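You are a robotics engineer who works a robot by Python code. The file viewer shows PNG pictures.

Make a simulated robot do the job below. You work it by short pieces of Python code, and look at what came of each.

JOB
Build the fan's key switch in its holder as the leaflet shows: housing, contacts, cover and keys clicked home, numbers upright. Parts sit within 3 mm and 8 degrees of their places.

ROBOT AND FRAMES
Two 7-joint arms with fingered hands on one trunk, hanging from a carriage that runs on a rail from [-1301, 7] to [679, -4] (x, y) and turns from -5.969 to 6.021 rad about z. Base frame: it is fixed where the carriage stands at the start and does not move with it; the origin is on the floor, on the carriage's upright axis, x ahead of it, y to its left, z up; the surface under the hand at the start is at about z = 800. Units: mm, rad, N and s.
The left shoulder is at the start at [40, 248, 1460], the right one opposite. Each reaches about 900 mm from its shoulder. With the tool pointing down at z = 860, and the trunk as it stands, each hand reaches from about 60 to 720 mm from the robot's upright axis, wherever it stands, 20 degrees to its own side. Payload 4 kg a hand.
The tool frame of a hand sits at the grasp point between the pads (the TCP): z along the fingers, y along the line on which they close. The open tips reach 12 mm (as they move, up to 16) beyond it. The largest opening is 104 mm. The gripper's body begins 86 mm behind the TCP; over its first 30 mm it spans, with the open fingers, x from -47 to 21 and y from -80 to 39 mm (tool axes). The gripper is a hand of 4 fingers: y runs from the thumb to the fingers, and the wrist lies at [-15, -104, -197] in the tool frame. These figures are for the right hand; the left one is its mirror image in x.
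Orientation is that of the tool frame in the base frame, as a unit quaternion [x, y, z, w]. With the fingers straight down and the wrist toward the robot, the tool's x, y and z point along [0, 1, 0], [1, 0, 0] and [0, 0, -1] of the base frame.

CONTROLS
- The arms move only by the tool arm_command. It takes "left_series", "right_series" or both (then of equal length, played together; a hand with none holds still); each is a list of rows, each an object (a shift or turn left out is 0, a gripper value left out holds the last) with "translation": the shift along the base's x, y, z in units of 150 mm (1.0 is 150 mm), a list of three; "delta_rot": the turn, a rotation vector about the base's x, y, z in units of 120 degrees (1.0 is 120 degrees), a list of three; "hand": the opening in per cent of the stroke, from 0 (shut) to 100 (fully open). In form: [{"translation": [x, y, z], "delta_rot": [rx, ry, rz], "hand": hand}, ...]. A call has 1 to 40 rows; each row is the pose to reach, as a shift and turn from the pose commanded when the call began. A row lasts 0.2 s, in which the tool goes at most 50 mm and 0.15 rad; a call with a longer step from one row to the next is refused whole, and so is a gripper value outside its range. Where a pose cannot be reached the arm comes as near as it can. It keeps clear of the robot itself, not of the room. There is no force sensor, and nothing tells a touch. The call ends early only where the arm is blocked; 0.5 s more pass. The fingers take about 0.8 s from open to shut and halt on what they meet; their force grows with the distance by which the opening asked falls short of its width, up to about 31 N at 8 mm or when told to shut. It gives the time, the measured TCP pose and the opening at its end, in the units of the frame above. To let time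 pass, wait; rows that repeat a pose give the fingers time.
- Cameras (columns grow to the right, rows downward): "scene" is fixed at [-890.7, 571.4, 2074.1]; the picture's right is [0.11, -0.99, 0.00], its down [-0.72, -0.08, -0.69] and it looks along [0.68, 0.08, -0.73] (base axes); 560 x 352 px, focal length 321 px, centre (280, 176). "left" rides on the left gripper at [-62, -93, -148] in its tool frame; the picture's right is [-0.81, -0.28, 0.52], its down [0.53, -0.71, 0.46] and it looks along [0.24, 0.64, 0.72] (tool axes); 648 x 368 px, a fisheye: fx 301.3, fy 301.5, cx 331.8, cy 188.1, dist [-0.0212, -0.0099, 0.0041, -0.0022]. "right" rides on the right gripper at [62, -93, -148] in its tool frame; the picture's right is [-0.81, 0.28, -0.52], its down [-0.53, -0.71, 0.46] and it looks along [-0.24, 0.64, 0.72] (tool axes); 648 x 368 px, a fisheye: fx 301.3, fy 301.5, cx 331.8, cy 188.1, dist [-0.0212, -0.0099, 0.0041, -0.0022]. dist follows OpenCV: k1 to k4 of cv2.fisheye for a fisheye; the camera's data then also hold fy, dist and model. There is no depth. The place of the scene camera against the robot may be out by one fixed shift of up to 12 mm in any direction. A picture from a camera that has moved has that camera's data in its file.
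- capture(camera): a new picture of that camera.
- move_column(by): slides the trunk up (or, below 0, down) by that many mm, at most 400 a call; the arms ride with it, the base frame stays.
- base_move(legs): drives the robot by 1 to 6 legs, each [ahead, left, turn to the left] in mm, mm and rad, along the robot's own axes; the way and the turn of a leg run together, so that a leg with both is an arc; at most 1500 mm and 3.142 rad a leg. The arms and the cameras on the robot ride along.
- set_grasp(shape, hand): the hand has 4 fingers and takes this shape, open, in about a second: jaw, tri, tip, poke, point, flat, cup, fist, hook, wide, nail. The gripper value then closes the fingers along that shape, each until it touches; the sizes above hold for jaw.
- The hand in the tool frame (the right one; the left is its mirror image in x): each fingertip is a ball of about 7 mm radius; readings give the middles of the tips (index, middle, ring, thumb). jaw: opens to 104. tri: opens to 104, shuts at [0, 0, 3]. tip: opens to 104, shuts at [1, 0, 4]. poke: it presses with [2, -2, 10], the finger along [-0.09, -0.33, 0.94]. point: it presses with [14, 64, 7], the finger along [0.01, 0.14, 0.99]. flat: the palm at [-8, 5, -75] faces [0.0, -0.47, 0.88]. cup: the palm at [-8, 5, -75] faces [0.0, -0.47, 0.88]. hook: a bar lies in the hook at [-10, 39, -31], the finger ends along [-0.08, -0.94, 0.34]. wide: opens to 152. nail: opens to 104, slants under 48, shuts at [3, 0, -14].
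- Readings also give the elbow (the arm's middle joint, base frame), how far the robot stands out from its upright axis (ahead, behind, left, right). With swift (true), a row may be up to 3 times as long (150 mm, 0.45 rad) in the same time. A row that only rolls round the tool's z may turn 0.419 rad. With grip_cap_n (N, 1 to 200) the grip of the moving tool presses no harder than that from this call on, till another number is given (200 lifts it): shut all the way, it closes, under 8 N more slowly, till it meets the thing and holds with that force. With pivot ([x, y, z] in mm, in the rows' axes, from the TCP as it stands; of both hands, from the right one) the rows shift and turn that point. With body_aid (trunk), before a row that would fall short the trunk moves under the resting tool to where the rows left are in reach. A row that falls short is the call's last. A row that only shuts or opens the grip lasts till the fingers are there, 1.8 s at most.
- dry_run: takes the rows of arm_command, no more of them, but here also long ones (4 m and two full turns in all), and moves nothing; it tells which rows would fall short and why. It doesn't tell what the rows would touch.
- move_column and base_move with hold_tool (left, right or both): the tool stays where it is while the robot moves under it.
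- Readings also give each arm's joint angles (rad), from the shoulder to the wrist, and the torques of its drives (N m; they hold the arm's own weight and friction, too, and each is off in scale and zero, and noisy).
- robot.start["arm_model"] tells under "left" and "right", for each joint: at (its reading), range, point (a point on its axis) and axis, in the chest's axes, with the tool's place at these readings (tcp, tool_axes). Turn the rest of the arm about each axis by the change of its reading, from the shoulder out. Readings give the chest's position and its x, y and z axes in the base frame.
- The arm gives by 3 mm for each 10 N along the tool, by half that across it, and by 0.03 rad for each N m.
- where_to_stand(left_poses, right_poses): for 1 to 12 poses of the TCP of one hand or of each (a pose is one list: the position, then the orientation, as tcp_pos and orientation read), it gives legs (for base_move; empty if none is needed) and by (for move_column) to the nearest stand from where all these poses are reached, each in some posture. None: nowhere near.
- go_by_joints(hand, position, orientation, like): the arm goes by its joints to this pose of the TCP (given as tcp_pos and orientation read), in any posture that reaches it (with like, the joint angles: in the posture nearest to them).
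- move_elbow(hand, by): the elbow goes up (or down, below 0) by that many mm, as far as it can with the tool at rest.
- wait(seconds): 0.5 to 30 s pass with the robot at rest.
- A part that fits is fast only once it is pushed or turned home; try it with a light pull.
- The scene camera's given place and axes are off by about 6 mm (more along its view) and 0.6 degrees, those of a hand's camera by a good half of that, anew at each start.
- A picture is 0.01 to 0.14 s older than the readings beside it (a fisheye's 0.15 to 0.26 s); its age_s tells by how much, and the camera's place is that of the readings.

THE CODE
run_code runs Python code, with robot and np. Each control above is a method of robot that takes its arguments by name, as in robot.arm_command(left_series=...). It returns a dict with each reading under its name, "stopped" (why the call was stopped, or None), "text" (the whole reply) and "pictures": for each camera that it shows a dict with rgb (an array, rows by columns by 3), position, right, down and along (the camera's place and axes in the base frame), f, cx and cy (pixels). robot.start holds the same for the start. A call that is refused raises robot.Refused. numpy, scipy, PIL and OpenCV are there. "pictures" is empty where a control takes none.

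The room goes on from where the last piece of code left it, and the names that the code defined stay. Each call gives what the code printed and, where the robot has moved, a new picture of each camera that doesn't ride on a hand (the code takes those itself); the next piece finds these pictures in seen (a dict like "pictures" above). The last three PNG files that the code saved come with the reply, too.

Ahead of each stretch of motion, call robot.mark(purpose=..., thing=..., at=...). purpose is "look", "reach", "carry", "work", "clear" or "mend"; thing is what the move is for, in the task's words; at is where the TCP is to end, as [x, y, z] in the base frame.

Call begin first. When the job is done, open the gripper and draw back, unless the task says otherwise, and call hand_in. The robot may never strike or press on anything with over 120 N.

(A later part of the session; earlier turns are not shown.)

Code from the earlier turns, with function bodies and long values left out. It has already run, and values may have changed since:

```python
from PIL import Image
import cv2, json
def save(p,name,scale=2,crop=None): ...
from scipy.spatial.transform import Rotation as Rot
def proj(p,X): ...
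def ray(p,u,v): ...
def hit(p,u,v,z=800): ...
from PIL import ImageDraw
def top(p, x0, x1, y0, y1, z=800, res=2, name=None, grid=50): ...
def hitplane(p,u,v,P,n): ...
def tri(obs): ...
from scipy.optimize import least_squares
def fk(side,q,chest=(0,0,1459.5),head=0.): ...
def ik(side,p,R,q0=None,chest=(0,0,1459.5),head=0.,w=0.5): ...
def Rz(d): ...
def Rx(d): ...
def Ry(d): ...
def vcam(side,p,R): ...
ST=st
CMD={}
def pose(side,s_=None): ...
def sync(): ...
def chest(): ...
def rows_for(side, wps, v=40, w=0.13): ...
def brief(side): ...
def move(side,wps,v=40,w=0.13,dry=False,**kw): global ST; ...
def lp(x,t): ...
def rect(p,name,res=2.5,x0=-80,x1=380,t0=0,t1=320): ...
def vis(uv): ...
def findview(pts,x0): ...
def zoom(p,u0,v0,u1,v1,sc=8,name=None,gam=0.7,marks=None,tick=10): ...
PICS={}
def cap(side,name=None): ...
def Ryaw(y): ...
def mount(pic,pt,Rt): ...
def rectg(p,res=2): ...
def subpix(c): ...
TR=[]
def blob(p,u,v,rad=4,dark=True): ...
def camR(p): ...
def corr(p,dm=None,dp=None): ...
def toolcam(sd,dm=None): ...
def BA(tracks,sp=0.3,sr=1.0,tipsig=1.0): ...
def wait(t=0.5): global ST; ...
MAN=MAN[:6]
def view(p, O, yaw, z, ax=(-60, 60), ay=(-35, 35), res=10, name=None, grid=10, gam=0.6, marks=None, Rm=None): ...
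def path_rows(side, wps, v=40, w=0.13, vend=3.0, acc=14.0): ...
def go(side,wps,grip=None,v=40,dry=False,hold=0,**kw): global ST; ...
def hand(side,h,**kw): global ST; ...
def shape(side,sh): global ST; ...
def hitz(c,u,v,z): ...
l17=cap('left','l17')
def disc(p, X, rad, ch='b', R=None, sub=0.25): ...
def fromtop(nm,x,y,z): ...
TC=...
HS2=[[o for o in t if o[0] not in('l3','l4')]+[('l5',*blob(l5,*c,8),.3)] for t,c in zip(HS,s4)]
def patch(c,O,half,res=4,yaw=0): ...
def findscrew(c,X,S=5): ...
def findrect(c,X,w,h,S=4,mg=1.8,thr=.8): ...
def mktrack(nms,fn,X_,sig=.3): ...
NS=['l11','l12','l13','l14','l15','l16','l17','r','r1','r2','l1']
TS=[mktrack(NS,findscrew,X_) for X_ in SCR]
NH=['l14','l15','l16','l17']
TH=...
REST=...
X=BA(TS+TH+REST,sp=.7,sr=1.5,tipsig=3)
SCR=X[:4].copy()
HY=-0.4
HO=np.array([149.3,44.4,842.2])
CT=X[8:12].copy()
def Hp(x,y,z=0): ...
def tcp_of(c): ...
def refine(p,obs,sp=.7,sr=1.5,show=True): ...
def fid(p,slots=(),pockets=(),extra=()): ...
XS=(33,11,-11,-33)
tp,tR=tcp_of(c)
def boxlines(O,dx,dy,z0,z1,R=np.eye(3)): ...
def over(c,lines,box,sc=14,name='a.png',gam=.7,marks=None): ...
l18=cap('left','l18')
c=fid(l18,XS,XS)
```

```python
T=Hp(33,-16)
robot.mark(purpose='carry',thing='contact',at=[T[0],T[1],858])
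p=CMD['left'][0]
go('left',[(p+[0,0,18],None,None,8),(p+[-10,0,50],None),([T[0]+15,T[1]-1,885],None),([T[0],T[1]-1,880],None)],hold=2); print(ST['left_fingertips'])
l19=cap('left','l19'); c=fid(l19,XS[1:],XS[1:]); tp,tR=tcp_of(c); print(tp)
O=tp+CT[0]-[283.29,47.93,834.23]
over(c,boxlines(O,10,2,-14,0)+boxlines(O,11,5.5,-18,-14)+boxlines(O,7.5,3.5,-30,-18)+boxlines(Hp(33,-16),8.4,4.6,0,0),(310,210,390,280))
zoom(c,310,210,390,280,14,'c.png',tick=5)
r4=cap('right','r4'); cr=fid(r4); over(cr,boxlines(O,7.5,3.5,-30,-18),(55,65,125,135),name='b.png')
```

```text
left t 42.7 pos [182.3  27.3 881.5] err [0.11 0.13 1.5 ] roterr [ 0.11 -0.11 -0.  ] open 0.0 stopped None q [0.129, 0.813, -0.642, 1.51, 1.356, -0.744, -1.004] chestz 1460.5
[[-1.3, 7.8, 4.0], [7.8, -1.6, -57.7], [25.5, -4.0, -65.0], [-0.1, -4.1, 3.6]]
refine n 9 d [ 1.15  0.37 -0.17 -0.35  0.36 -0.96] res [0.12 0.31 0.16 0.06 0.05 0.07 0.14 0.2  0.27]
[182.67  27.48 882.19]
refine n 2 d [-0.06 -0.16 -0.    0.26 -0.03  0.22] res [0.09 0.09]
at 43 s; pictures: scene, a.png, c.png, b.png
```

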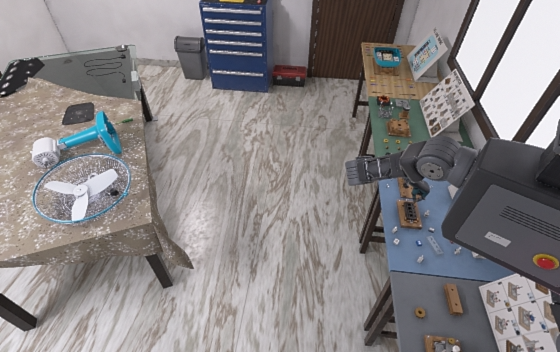

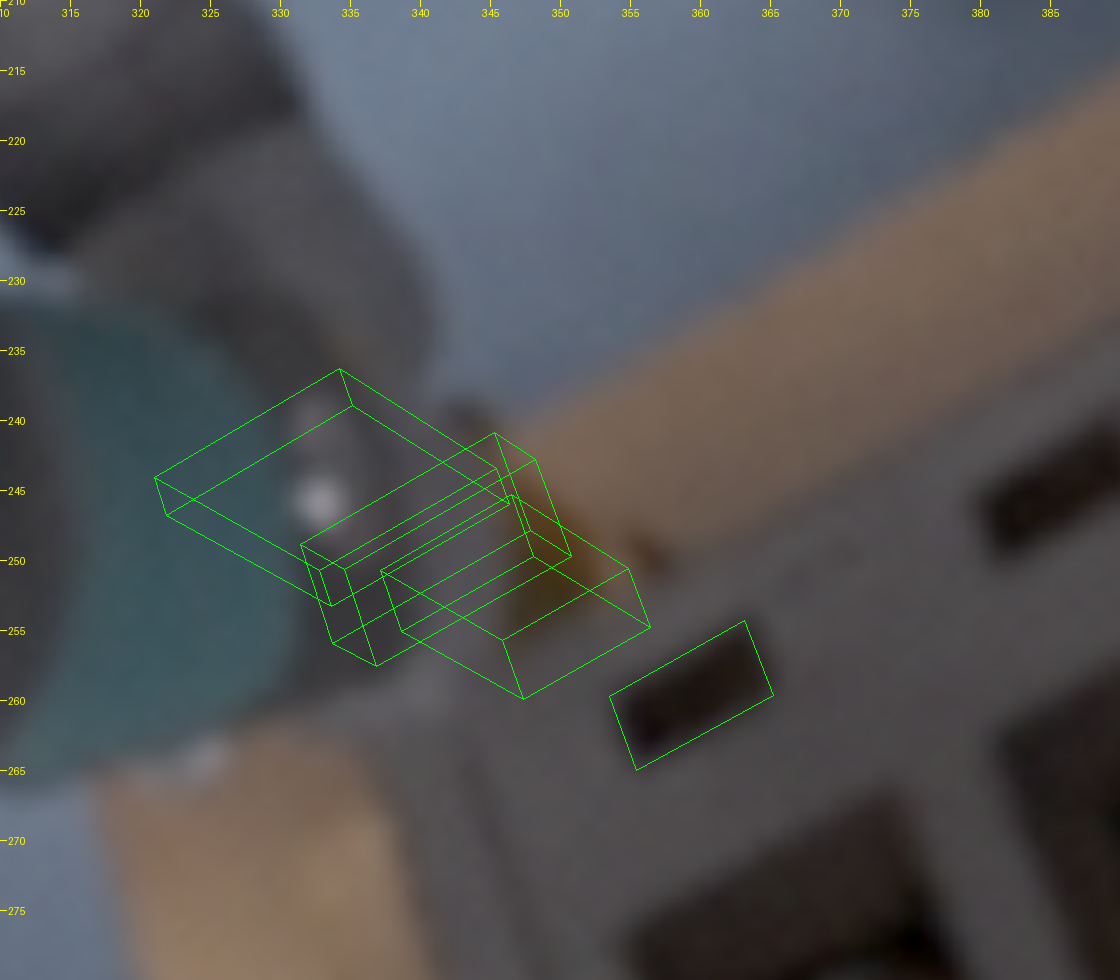

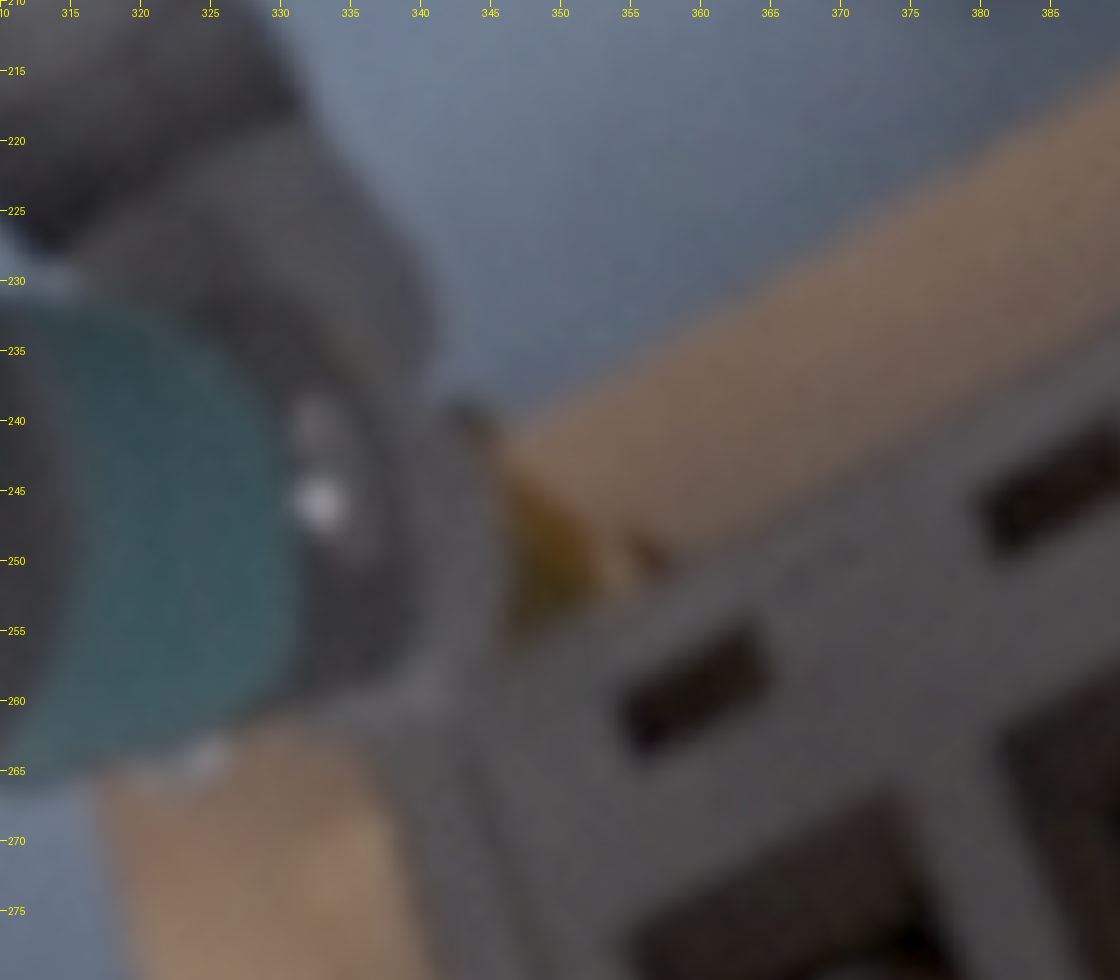

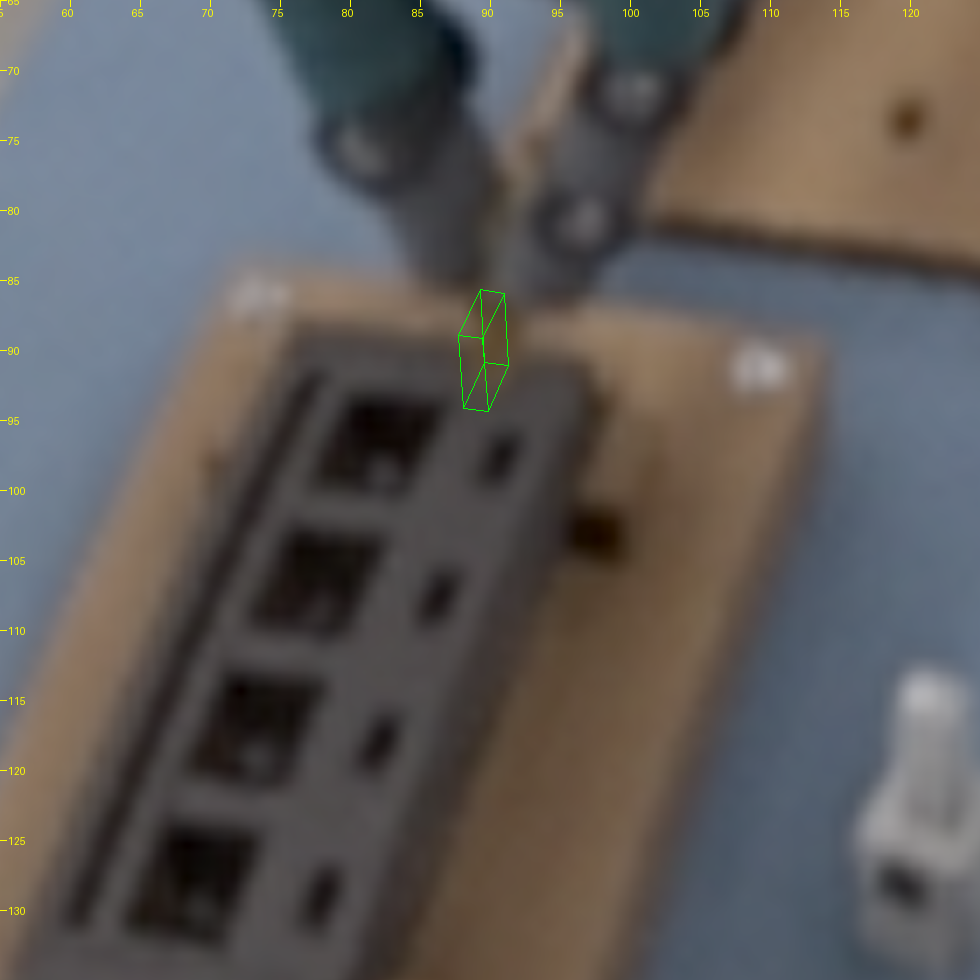

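```python
p=CMD['left'][0]
go('left',[(p+[-.7,1.9,-10.5],None,None,6)],hold=2)
l20=cap('left','l20'); c=fid(l20,XS[1:],XS[1:]); tp,tR=tcp_of(c); print(tp)
O=tp+CT[0]-[283.29,47.93,834.23]+[.7,-2.2,0]; print(O,Hp(33,-16))
I1=over(c,boxlines(O,7.5,3.5,-29.5,-18)+boxlines(Hp(33,-16),8.4,4.6,0,0),(330,230,370,270),name=None)
I2=zoom(c,330,230,370,270,14,tick=5)
r5=cap('right','r5'); cr=fid(r5); I3=over(cr,boxlines(O,7.5,3.5,-29.5,-18),(70,72,110,112),name=None); I4=zoom(cr,70,72,110,112,14,tick=5)
def tile(ims,name,cols=2):
    w=max(i.width for i in ims); h=max(i.height for i in ims); rows=(len(ims)+cols-1)//cols; O_=Image.new('RGB',(w*cols,h*rows))
    for k,i in enumerate(ims): O_.paste(i,((k%cols)*w,(k//cols)*h))
    O_.save(name)
tile([I1,I2,I3,I4],'a.png')
```

```text
left t 43.9 pos [182.1  28.1 870.2] err [ 0.61 -0.97  0.7 ] roterr [ 0.11 -0.11 -0.  ] open 0.0 stopped None q [0.129, 0.794, -0.646, 1.471, 1.37, -0.733, -1.044] chestz 1460.5
code13:15: RuntimeWarning: invalid value encountered in scalar subtract
  Hs=np.array([[c[j,i+1]-2*c[j,i]+c[j,i-1],(c[j+1,i+1]-c[j+1,i-1]-c[j-1,i+1]+c[j-1,i-1])/4],[0,c[j+1,i]-2*c[j,i]+c[j-1,i]]]);Hs[1,0]=Hs[0,1]
code13:16: RuntimeWarning: invalid value encountered in scalar subtract
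  d=-np.linalg.solve(Hs,[(c[j,i+1]-c[j,i-1])/2,(c[j+1,i]-c[j-1,i])/2])
refine n 9 d [-0.4   0.1  -0.52  0.48 -0.37  0.08] res [0.13 0.11 0.28 0.19 0.03 0.03 0.17 0.22 0.3 ]
[182.03  29.04 871.37]
[182.3   27.84 874.14] [182.19  28.17 842.2 ]
refine n 2 d [ 0.01 -0.14  0.08  0.09  0.21  0.38] res [0.11 0.08]
at 44 s; pictures: scene, a.png
```

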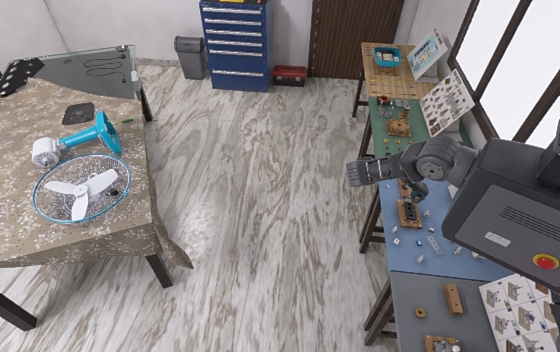

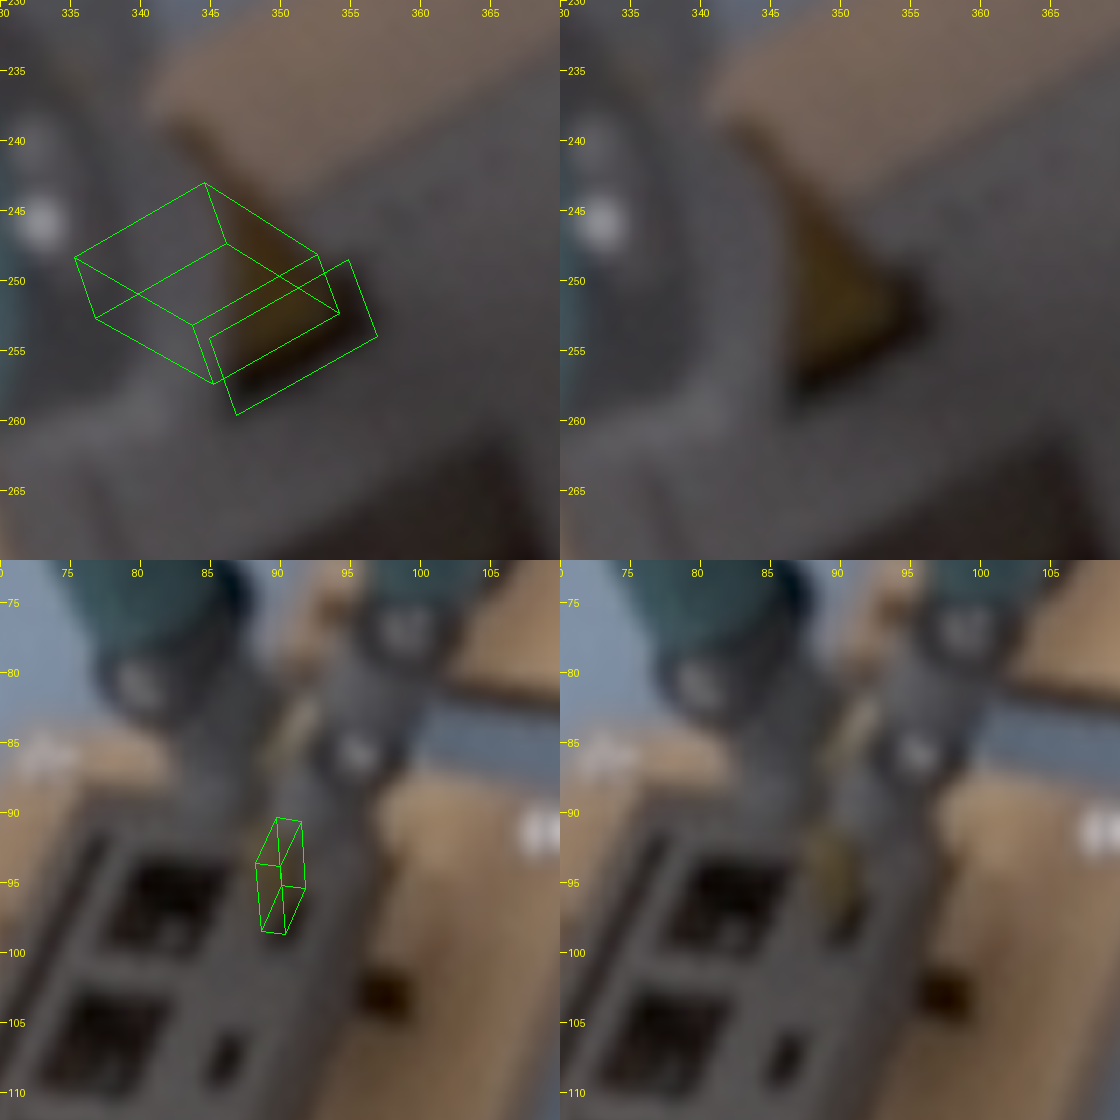

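```python
import warnings; warnings.filterwarnings('ignore')
robot.mark(purpose='work',thing='contact',at=[182,29,855])
p=CMD['left'][0]; print(ST['left_joint torques'])
go('left',[(p+[0,.2,-6],None,0,2.5),(p+[0,.2,-18],None,0,4)],hold=2,grip_cap_n=15); print(ST['left_joint torques'],ST['left_fingertips'])
def look(name,O=None,lines=None,box=(320,220,380,280),rbox=None,slots=(),pockets=XS,sc=9.3,out='a.png'):
    p=cap('left',name); c=fid(p,slots,pockets); tp,tR=tcp_of(c); print('tcp',tp,np.degrees(Rot.from_matrix(tR@CMD['left'][1].T).as_rotvec()),'cmd',CMD['left'][0])
    L_=lines(tp,tR) if lines else []
    pr=cap('right'); cr=fid(pr); u,v=proj(cr,tp+[0,0,-12]); rb=rbox or (u-20,v-20,u+20,v+20)
    tile([over(c,L_,box,sc,name=None),zoom(c,*box,sc,tick=5),over(cr,L_,rb,name=None),zoom(cr,*rb,14,tick=5)],out)
    return c,tp,tR,cr
def contact_lines(O): return boxlines(O,10,2,-14,0)+boxlines(O,11,5.5,-18,-14)
c,tp,tR,cr=look('l21',lines=lambda tp,tR:contact_lines(Hp(33,-16,18)),slots=XS[1:])
```

```text
[10.44, 7.85, 5.46, 4.85, 0.51, 0.3, -0.05]
left t 45.6 pos [184.6  25.9 859.4] err [ 3.11 -3.37  7.9 ] roterr [-0.34 -0.11 -0.  ] open 0.0 stopped None q [0.134, 0.766, -0.646, 1.422, 1.388, -0.723, -1.089] chestz 1460.6
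[4.47, 8.14, 1.8, 0.18, -0.91, 0.14, -0.25] [[-1.6, 7.9, 4.3], [7.8, -1.6, -57.7], [24.8, -3.6, -66.0], [-0.8, -2.8, 2.7]]
refine n 10 d [ 0.3   0.44 -0.17 -0.17 -0.3  -0.39] res [0.19 0.3  0.11 0.18 0.02 0.15 0.37 0.11 0.15 0.26]
tcp [184.89  28.11 859.67] [-0.44 -0.21  0.03] cmd [181.49  29.27 851.5 ]
refine n 2 d [-0.06 -0.15 -0.01  0.26 -0.06  0.18] res [0.08 0.08]
at 46 s; pictures: scene, a.png
```

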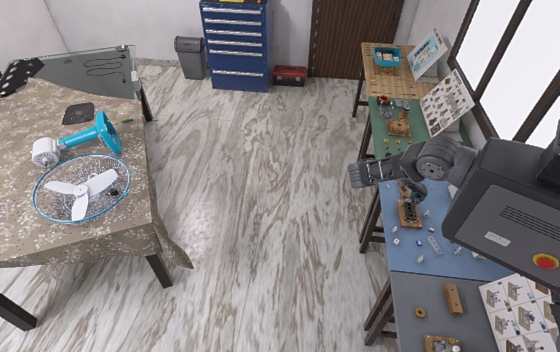

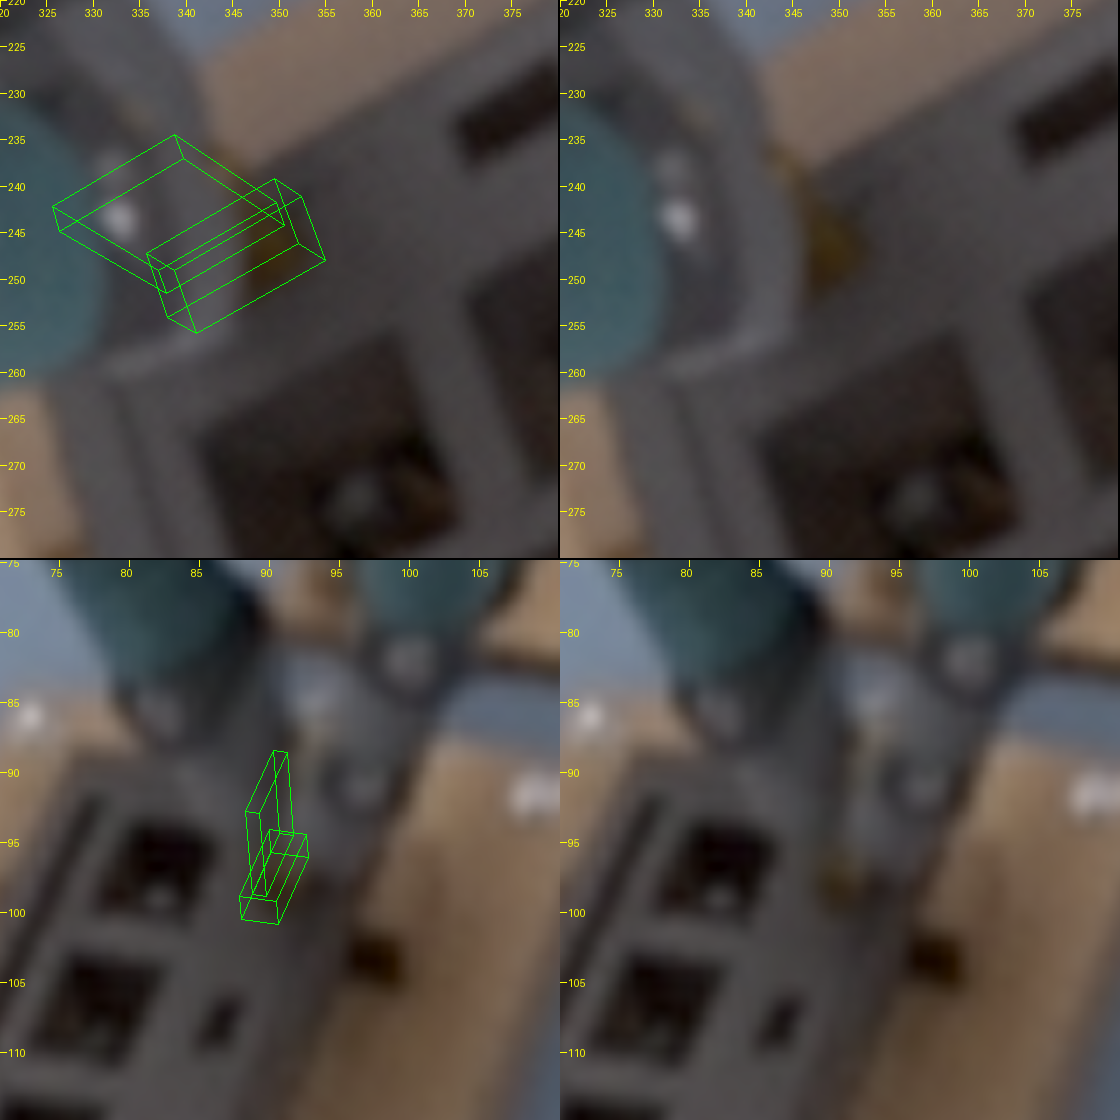

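```python
p=CMD['left'][0]
go('left',[(p+[-.5,.5,6],None,0,4)],hold=2); print(ST['left_joint torques'],ST['left_fingertips'])
c,tp,tR,cr=look('l22',lines=lambda tp,tR:contact_lines(Hp(33,-16,18)),slots=XS[1:])
```

```text
left t 46.5 pos [182.3  28.8 857.7] err [ 1.31 -0.97  0.2 ] roterr [ 0.11 -0.34 -0.  ] open 0.0 stopped None q [0.129, 0.77, -0.649, 1.429, 1.379, -0.723, -1.08] chestz 1460.4
[9.82, 7.25, 4.82, 5.36, 0.69, -0.04, 0.04] [[-1.7, 6.5, 4.1], [7.8, -1.6, -57.7], [24.8, -3.6, -66.0], [-0.2, -3.3, 2.8]]
refine n 10 d [ 0.14  0.15  0.2   0.65 -0.06  0.92] res [0.33 0.23 0.08 0.35 0.05 0.08 0.39 0.13 0.2  0.29]
tcp [181.83  29.73 858.13] [-0.01 -0.2   0.03] cmd [180.99  29.77 857.5 ]
refine n 2 d [ 0.01 -0.08  0.07  0.06  0.17  0.19] res [0.08 0.06]
at 47 s; pictures: scene, a.png
```

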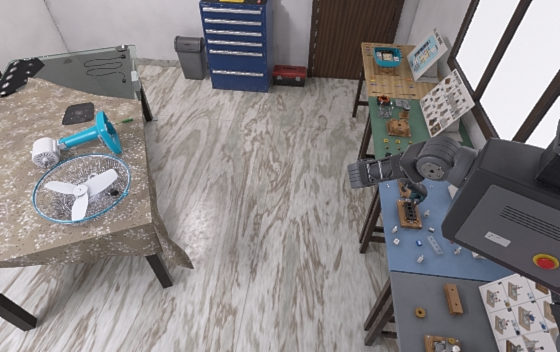

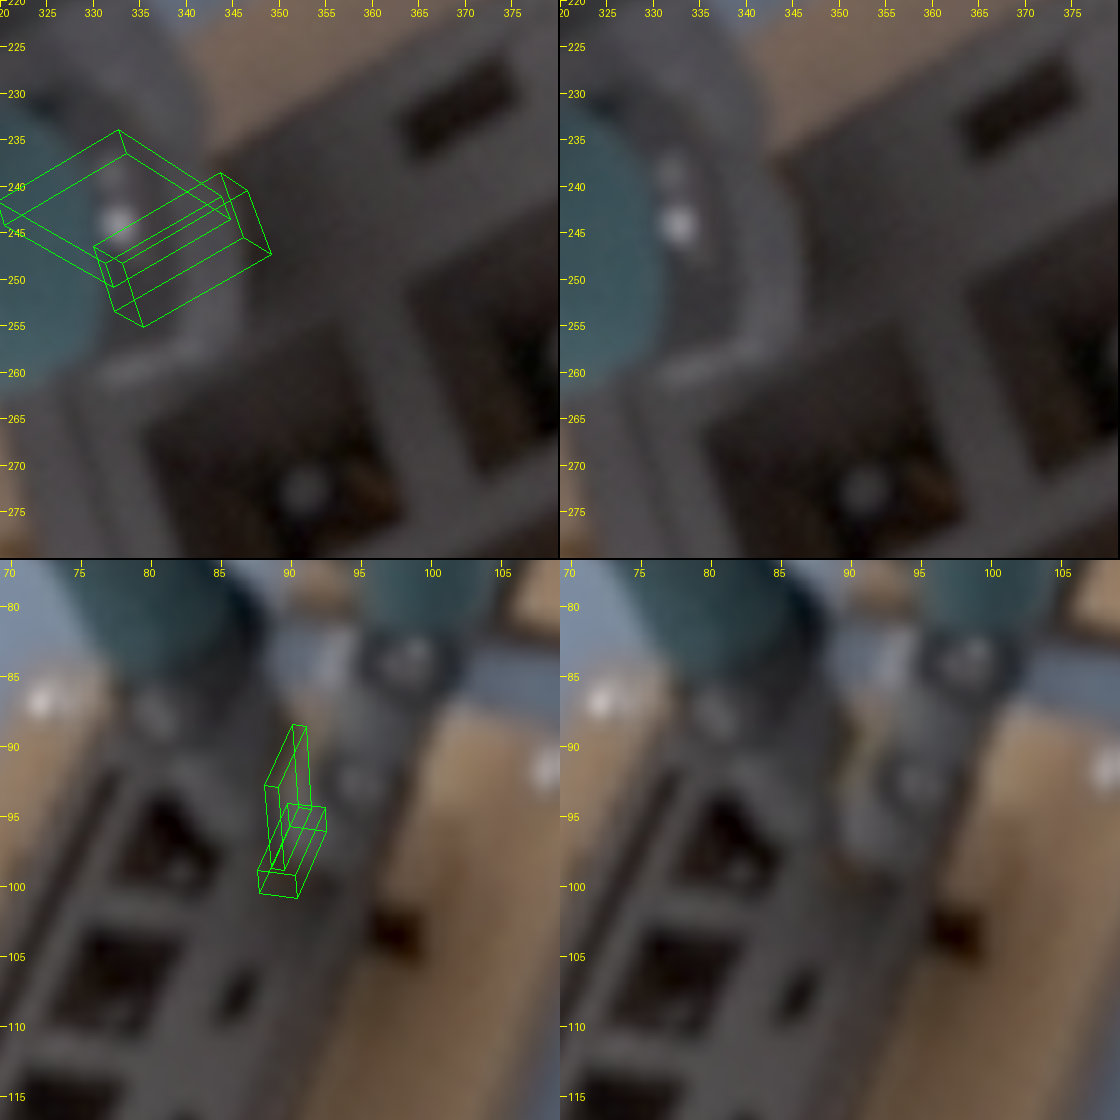

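```python
p=CMD['left'][0]
go('left',[(p+[-1.2,.6,-5.5],None,0,3)],hold=1); print(ST['left_joint torques'],ST['left_fingertips'])
c,tp,tR,cr=look('l23',lines=lambda tp,tR:contact_lines(Hp(33,-16,18)),slots=XS[1:])
go('left',[(p+[0.3,0,2.5],None,0,4)],hold=2); print(ST['left_joint torques'],ST['left_fingertips'])
c,tp,tR,cr=look('l24',lines=lambda tp,tR:contact_lines(Hp(33,-16,18)),slots=XS[1:],out='b.png')
```

```text
left t 47.4 pos [181.8  30.  854.3] err [ 2.01 -0.37  2.3 ] roterr [-0.11 -0.34 -0.  ] open 0.0 stopped None q [0.127, 0.764, -0.648, 1.419, 1.386, -0.716, -1.096] chestz 1460.5
[6.86, 6.85, 3.41, 3.77, 0.38, -0.31, -0.03] [[-1.7, 6.5, 4.1], [7.8, -1.6, -57.7], [24.8, -3.6, -66.0], [-0.2, -3.3, 2.8]]
refine n 10 d [ 0.01 -1.69 -1.3   1.44  0.14 -0.56] res [0.22 0.26 0.2  0.3  0.03 0.09 0.34 0.2  0.27 0.26]
tcp [181.56  30.32 855.49] [-0.19 -0.36  0.06] cmd [179.79  30.37 852.  ]
refine n 1 d [-0.05 -0.16 -0.08  0.26 -0.2   0.26] res [0.03]
left t 48.5 pos [180.3  29.4 858.1] err [-0.99 -0.37 -1.9 ] roterr [ 0.11 -0.11  0.11] open 0.0 stopped None q [0.126, 0.775, -0.646, 1.435, 1.381, -0.723, -1.08] chestz 1460.5
[9.81, 8.41, 5.41, 5.35, 0.67, 0.0, 0.02] [[-1.7, 6.5, 4.1], [7.8, -1.6, -57.7], [24.8, -3.6, -66.0], [-0.2, -3.3, 2.8]]
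refine n 10 d [ 0.73  0.36 -0.69  0.08  0.47 -0.69] res [0.23 0.21 0.2  0.19 0.11 0.03 0.4  0.08 0.19 0.33]
tcp [181.17  30.77 859.31] [-0.03 -0.21 -0.05] cmd [181.29  29.77 860.  ]
refine n 2 d [ 0.02 -0.12  0.09  0.18  0.23  0.17] res [0.09 0.06]
at 49 s; pictures: scene, a.png, b.png
```

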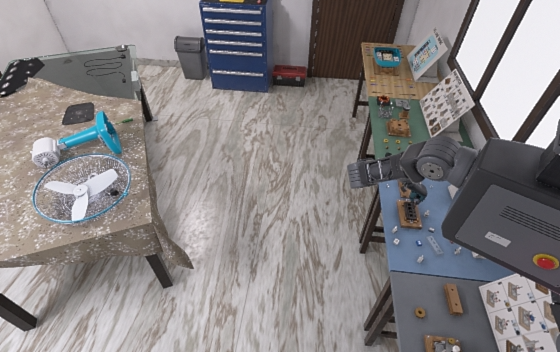

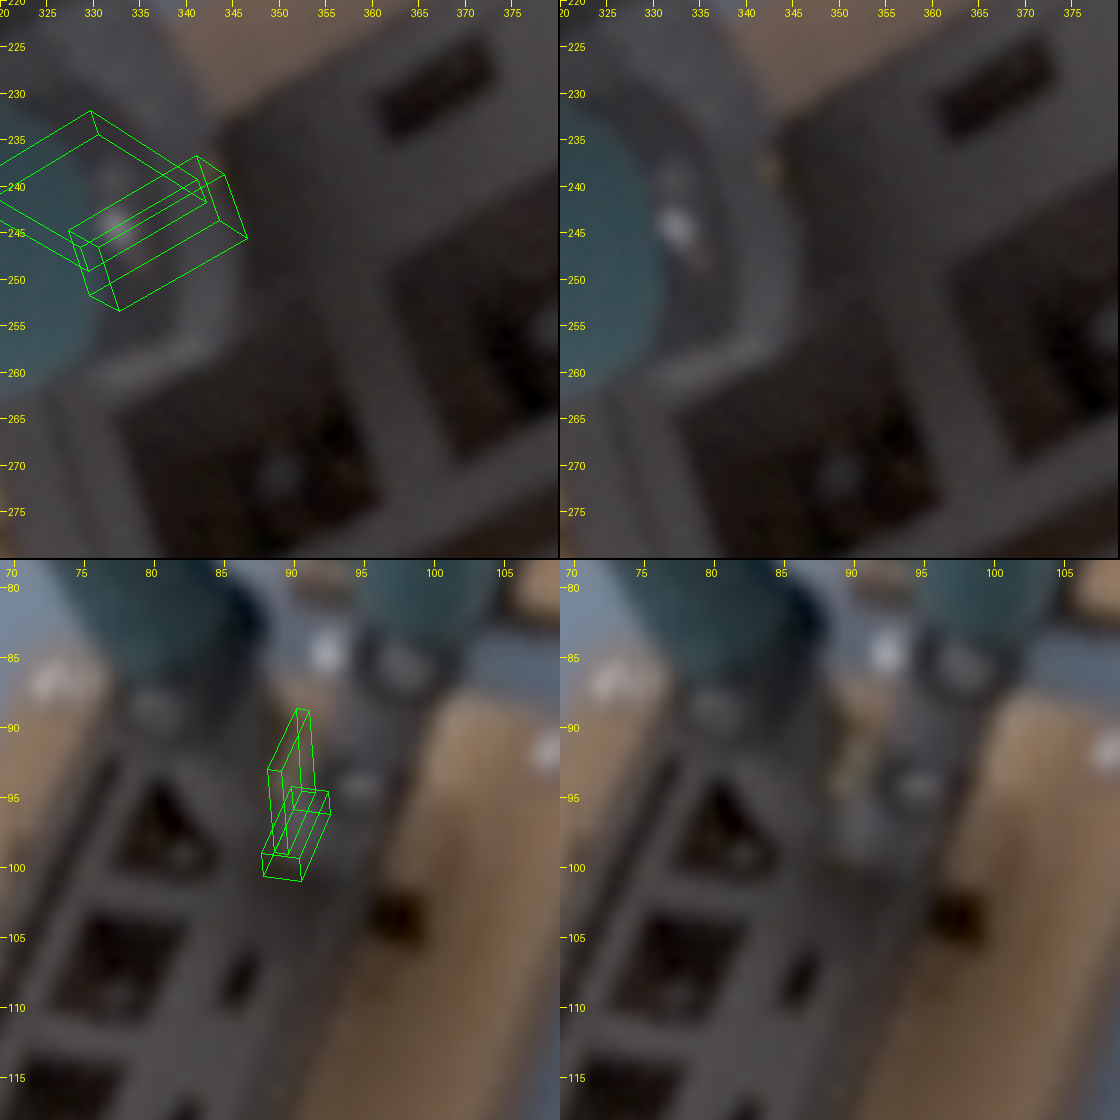

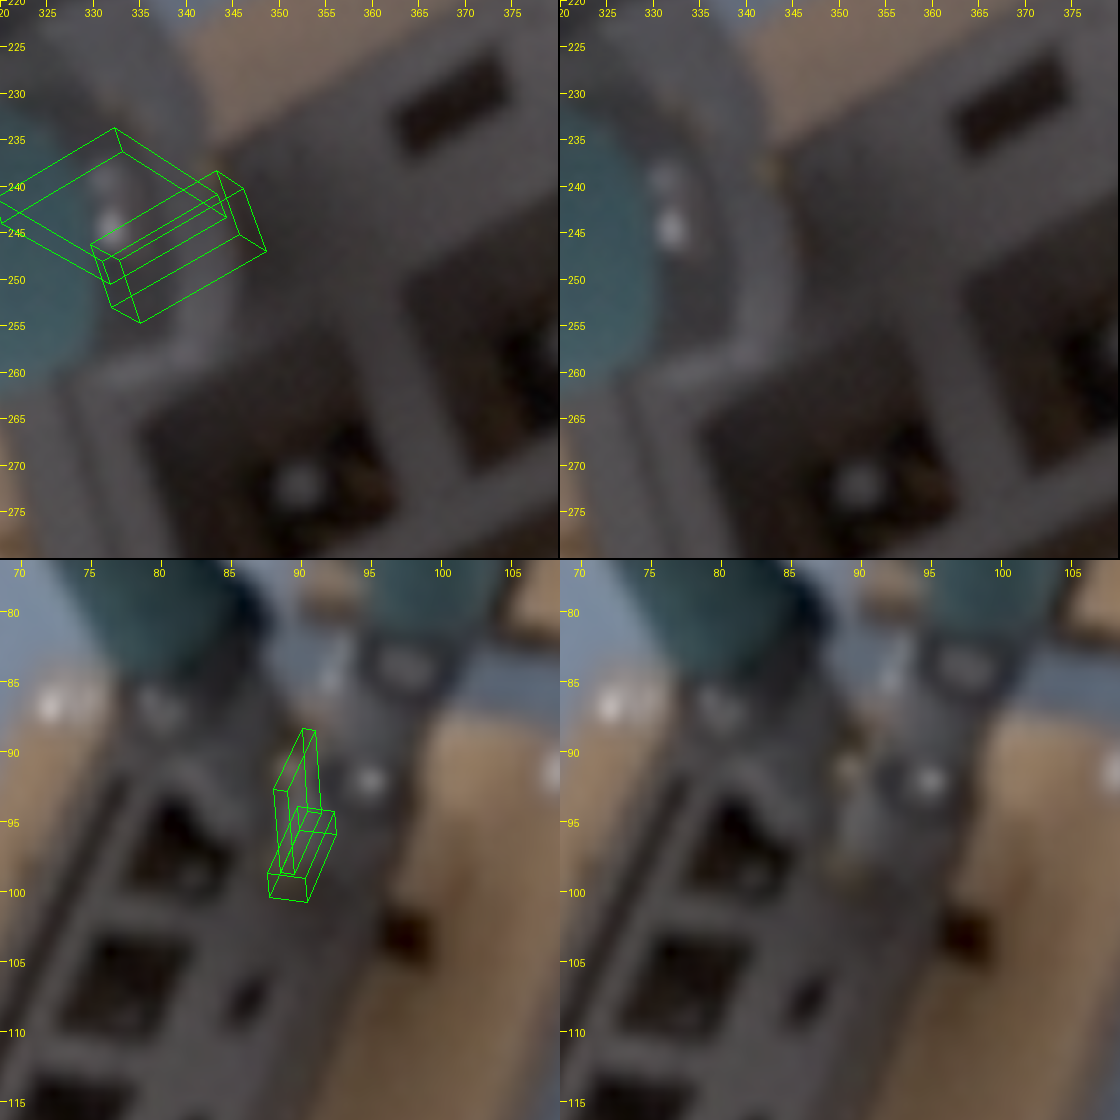

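```python
go('left',[([180.6,29.6,855],None,0,4),([178.8,30.2,847],None,0,3)],hold=1); print(ST['left_joint torques'],ST['left_fingertips'])
c,tp,tR,cr=look('l25',lines=lambda tp,tR:contact_lines(Hp(33,-16,18)),slots=XS[1:])
go('left',[([181.3,29.3,859],None,0,4)],hold=2); print(ST['left_joint torques'],ST['left_fingertips'])
c,tp,tR,cr=look('l26',lines=lambda tp,tR:contact_lines(Hp(33,-16,18)),slots=XS[1:],out='b.png')
```

```text
left t 49.8 pos [180.9  29.8 853.8] err [ 2.1 -0.4  6.8] roterr [-0.23 -0.34 -0.  ] open 0.0 stopped None q [0.127, 0.759, -0.646, 1.412, 1.389, -0.716, -1.103] chestz 1460.7
[5.82, 7.57, 2.24, 1.66, -0.55, 0.02, -0.14] [[-1.7, 6.5, 4.1], [7.8, -1.6, -57.7], [24.8, -3.6, -66.0], [-0.3, -2.7, 1.7]]
refine n 10 d [ 0.72  0.4  -0.02  0.31  0.55  1.22] res [0.21 0.2  0.06 0.2  0.1  0.09 0.41 0.09 0.19 0.25]
tcp [181.95  30.28 854.04] [-0.27 -0.33  0.06] cmd [178.8  30.2 847. ]
refine n 2 d [-0.01 -0.05  0.06  0.06  0.13  0.09] res [0.08 0.06]
left t 51.3 pos [181.5  30.  857.7] err [ 0.2  0.7 -1.3] roterr [ 0.   -0.11 -0.  ] open 0.0 stopped None q [0.127, 0.771, -0.646, 1.431, 1.379, -0.724, -1.08] chestz 1460.5
[10.46, 7.81, 5.83, 5.9, 0.74, 0.09, 0.04] [[-1.7, 6.5, 4.1], [7.8, -1.6, -57.7], [24.8, -3.6, -66.0], [-0.3, -2.7, 1.7]]
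refine n 10 d [ 0.43  0.26 -1.59 -0.22  0.15 -0.09] res [0.14 0.2  0.1  0.28 0.05 0.04 0.35 0.1  0.16 0.36]
tcp [181.31  30.41 858.54] [-0.07 -0.12 -0.04] cmd [181.3  29.3 859. ]
refine n 2 d [ 0.02 -0.14  0.11  0.21  0.29  0.21] res [0.11 0.08]
at 51 s; pictures: scene, a.png, b.png
```

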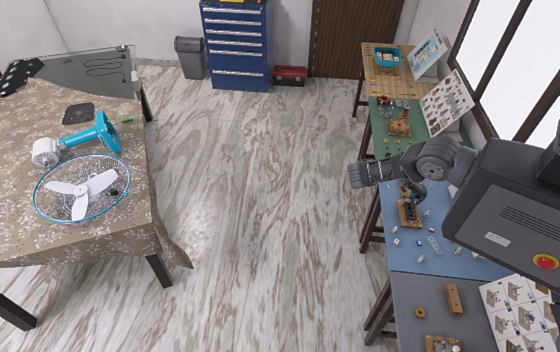

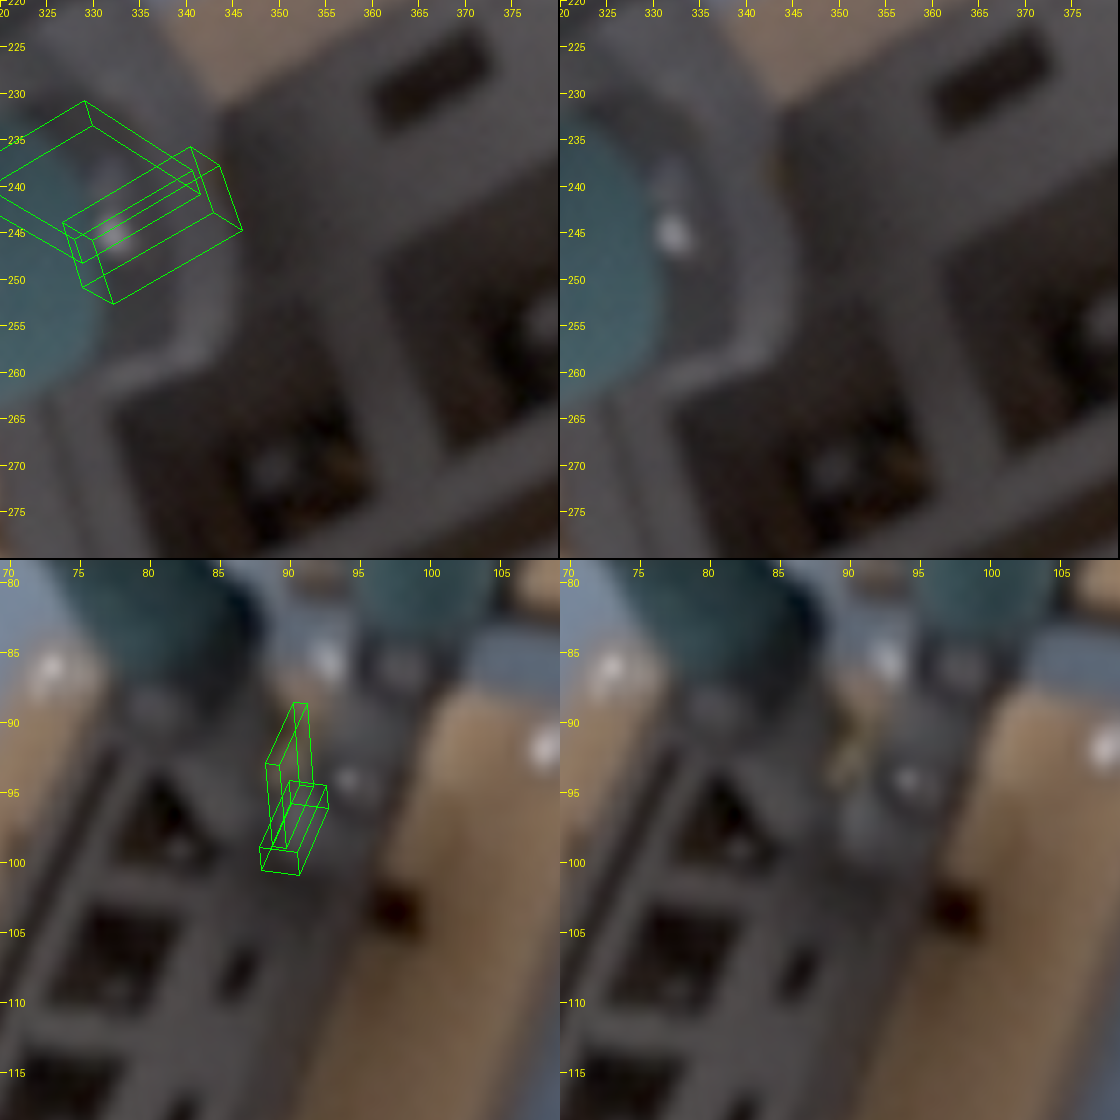

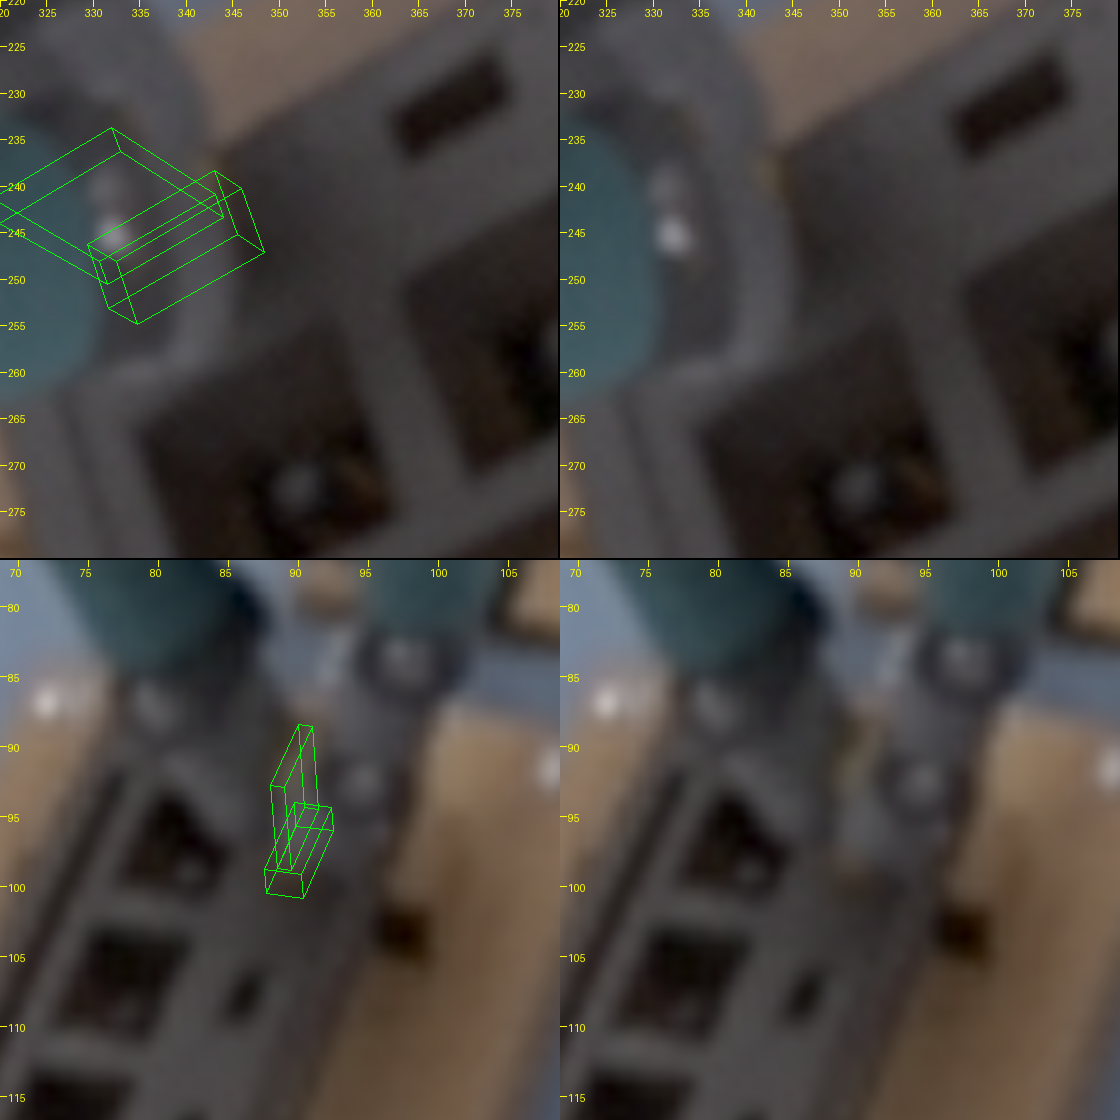

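```python
robot.mark(purpose='mend',thing='contact',at=[181,30,860])
go('left',[([181.0,29.3,853.5],None,0,4)],grip=16)
go('left',[([181.3,29.3,859.5],None,None,4)],hold=2)
c,tp,tR,cr=look('l27',lines=lambda tp,tR:contact_lines(Hp(33,-16,15)),slots=XS[1:])
```

```text
left t 53.0 pos [181.8  29.4 854.9] err [0.8 0.1 1.4] roterr [ 0.   -0.11 -0.  ] open 17.4 stopped None q [0.129, 0.763, -0.648, 1.417, 1.382, -0.723, -1.093] chestz 1460.5
left t 53.9 pos [181.9  27.4 860.1] err [ 0.6 -1.9  0.6] roterr [ 0.   -0.11 -0.  ] open 17.3 stopped None q [0.127, 0.773, -0.646, 1.438, 1.375, -0.726, -1.073] chestz 1460.5
refine n 9 d [ 0.77 -0.93 -0.29  1.21  0.53 -0.37] res [0.13 0.23 0.22 0.14 0.11 0.05 0.06 0.24 0.23]
tcp [181.02  29.15 860.06] [ 0.   -0.15 -0.09] cmd [181.3  29.3 859.5]
refine n 2 d [-0.02 -0.11  0.09  0.08  0.2   0.29] res [0.16 0.13]
at 54 s; pictures: scene, a.png
```

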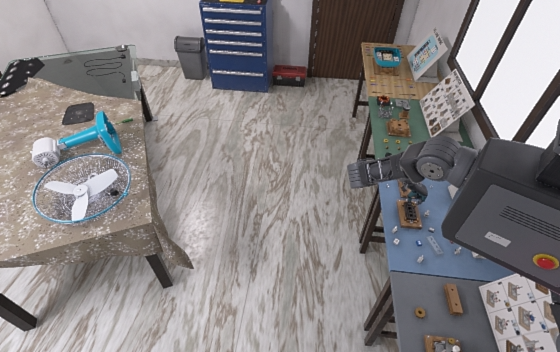

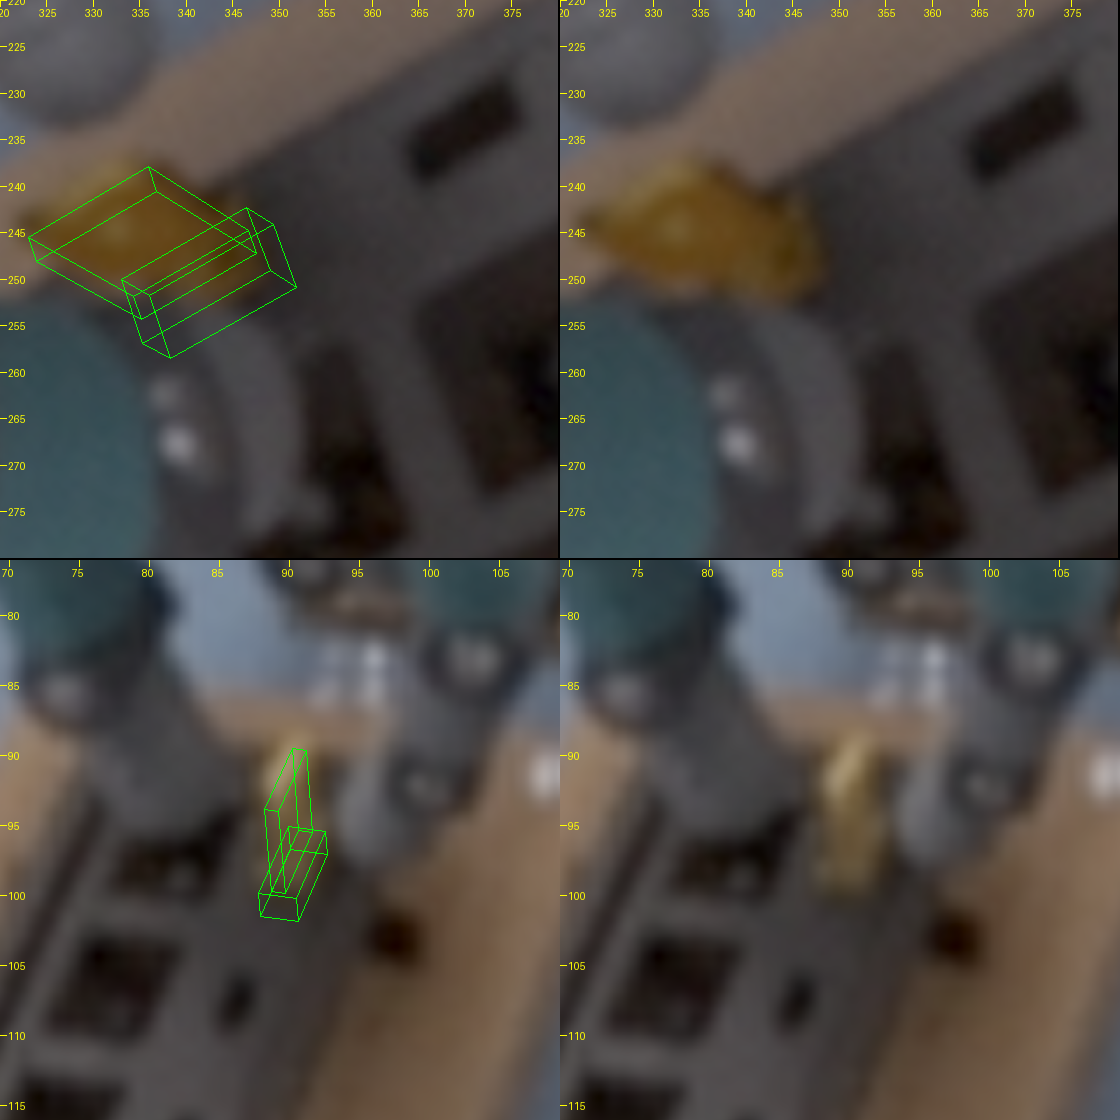

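```python
go('left',[([181.8,30,858.7],None,None,4)],grip=0,grip_cap_n=15); print(ST['left_joint torques'],ST['left_fingertips'])
c,tp,tR,cr=look('l28',lines=lambda tp,tR:contact_lines(Hp(33,-16,16)),slots=XS[1:],out='c.png')
robot.mark(purpose='work',thing='contact',at=[181,30,857])
go('left',[([179.6,30.4,850.5],None,0,3)],hold=1); print(ST['left_joint torques'],ST['left_fingertips'])
c,tp,tR,cr=look('l29',lines=lambda tp,tR:contact_lines(Hp(33,-16,16)),slots=XS[1:])
go('left',[([181.8,29.6,861.5],None,0,4)],hold=2); print(ST['left_joint torques'],ST['left_fingertips'])
c,tp,tR,cr=look('l30',lines=lambda tp,tR:contact_lines(Hp(33,-16,16)),slots=XS[1:],out='b.png')
```

```text
left t 55.2 pos [182.   29.  859.3] err [ 0.2 -1.   0.6] roterr [-0.11 -0.11 -0.  ] open 0.0 stopped None q [0.129, 0.771, -0.644, 1.433, 1.381, -0.726, -1.08] chestz 1460.5
[8.98, 9.28, 5.27, 3.74, 0.16, -0.04, -0.05] [[-2.0, 4.9, 4.0], [8.9, -4.2, -46.7], [25.7, -7.2, -55.9], [-1.1, -7.5, 2.4]]
refine n 10 d [0.38 0.01 0.02 0.59 0.05 0.32] res [0.11 0.18 0.18 0.03 0.08 0.1  1.1  0.19 0.25 0.3 ]
tcp [182.1   28.99 859.91] [-0.04 -0.15 -0.1 ] cmd [181.8  30.  858.7]
refine n 2 d [ 0.11 -0.1   0.1   0.14  0.34  0.17] res [0.02 0.05]
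left t 56.2 pos [181.8  26.7 855.6] err [ 2.2 -3.7  5.1] roterr [-0.11 -0.23  0.11] open 0.0 stopped None q [0.129, 0.761, -0.644, 1.419, 1.384, -0.719, -1.093] chestz 1460.6
[4.83, 9.49, 2.63, 1.03, -0.77, -0.25, -0.15] [[-2.0, 4.4, 3.6], [9.0, -3.4, -57.2], [25.0, -4.9, -65.7], [0.0, -6.7, 2.2]]
refine n 10 d [ 0.7   0.68 -0.67 -0.06  0.38 -0.68] res [0.18 0.29 0.26 0.15 0.15 0.11 0.34 0.11 0.21 0.25]
tcp [182.94  28.27 856.51] [-0.27 -0.26  0.05] cmd [179.6  30.4 850.5]
refine n 2 d [ 0.04 -0.17  0.03  0.27  0.12  0.28] res [0.02 0.05]
left t 57.3 pos [181.9  27.9 861.9] err [ 0.1 -1.7  0.4] roterr [-0.11 -0.11 -0.  ] open 0.0 stopped None q [0.126, 0.775, -0.642, 1.44, 1.379, -0.728, -1.075] chestz 1460.5
[9.5, 10.11, 5.86, 4.11, 0.25, -0.08, -0.08] [[-2.0, 4.4, 3.6], [9.4, -3.0, -58.1], [25.3, -4.3, -66.4], [0.0, -6.7, 2.2]]
refine n 10 d [ 0.72  0.26  0.3   0.46  0.16 -0.03] res [0.26 0.21 0.17 0.21 0.05 0.04 0.31 0.11 0.2  0.27]
tcp [181.62  29.1  861.54] [-0.16 -0.09 -0.07] cmd [181.8  29.6 861.5]
refine n 1 d [ 0.01 -0.08  0.01  0.11  0.03  0.13] res [0.01]
at 57 s; pictures: scene, c.png, a.png, b.png
```

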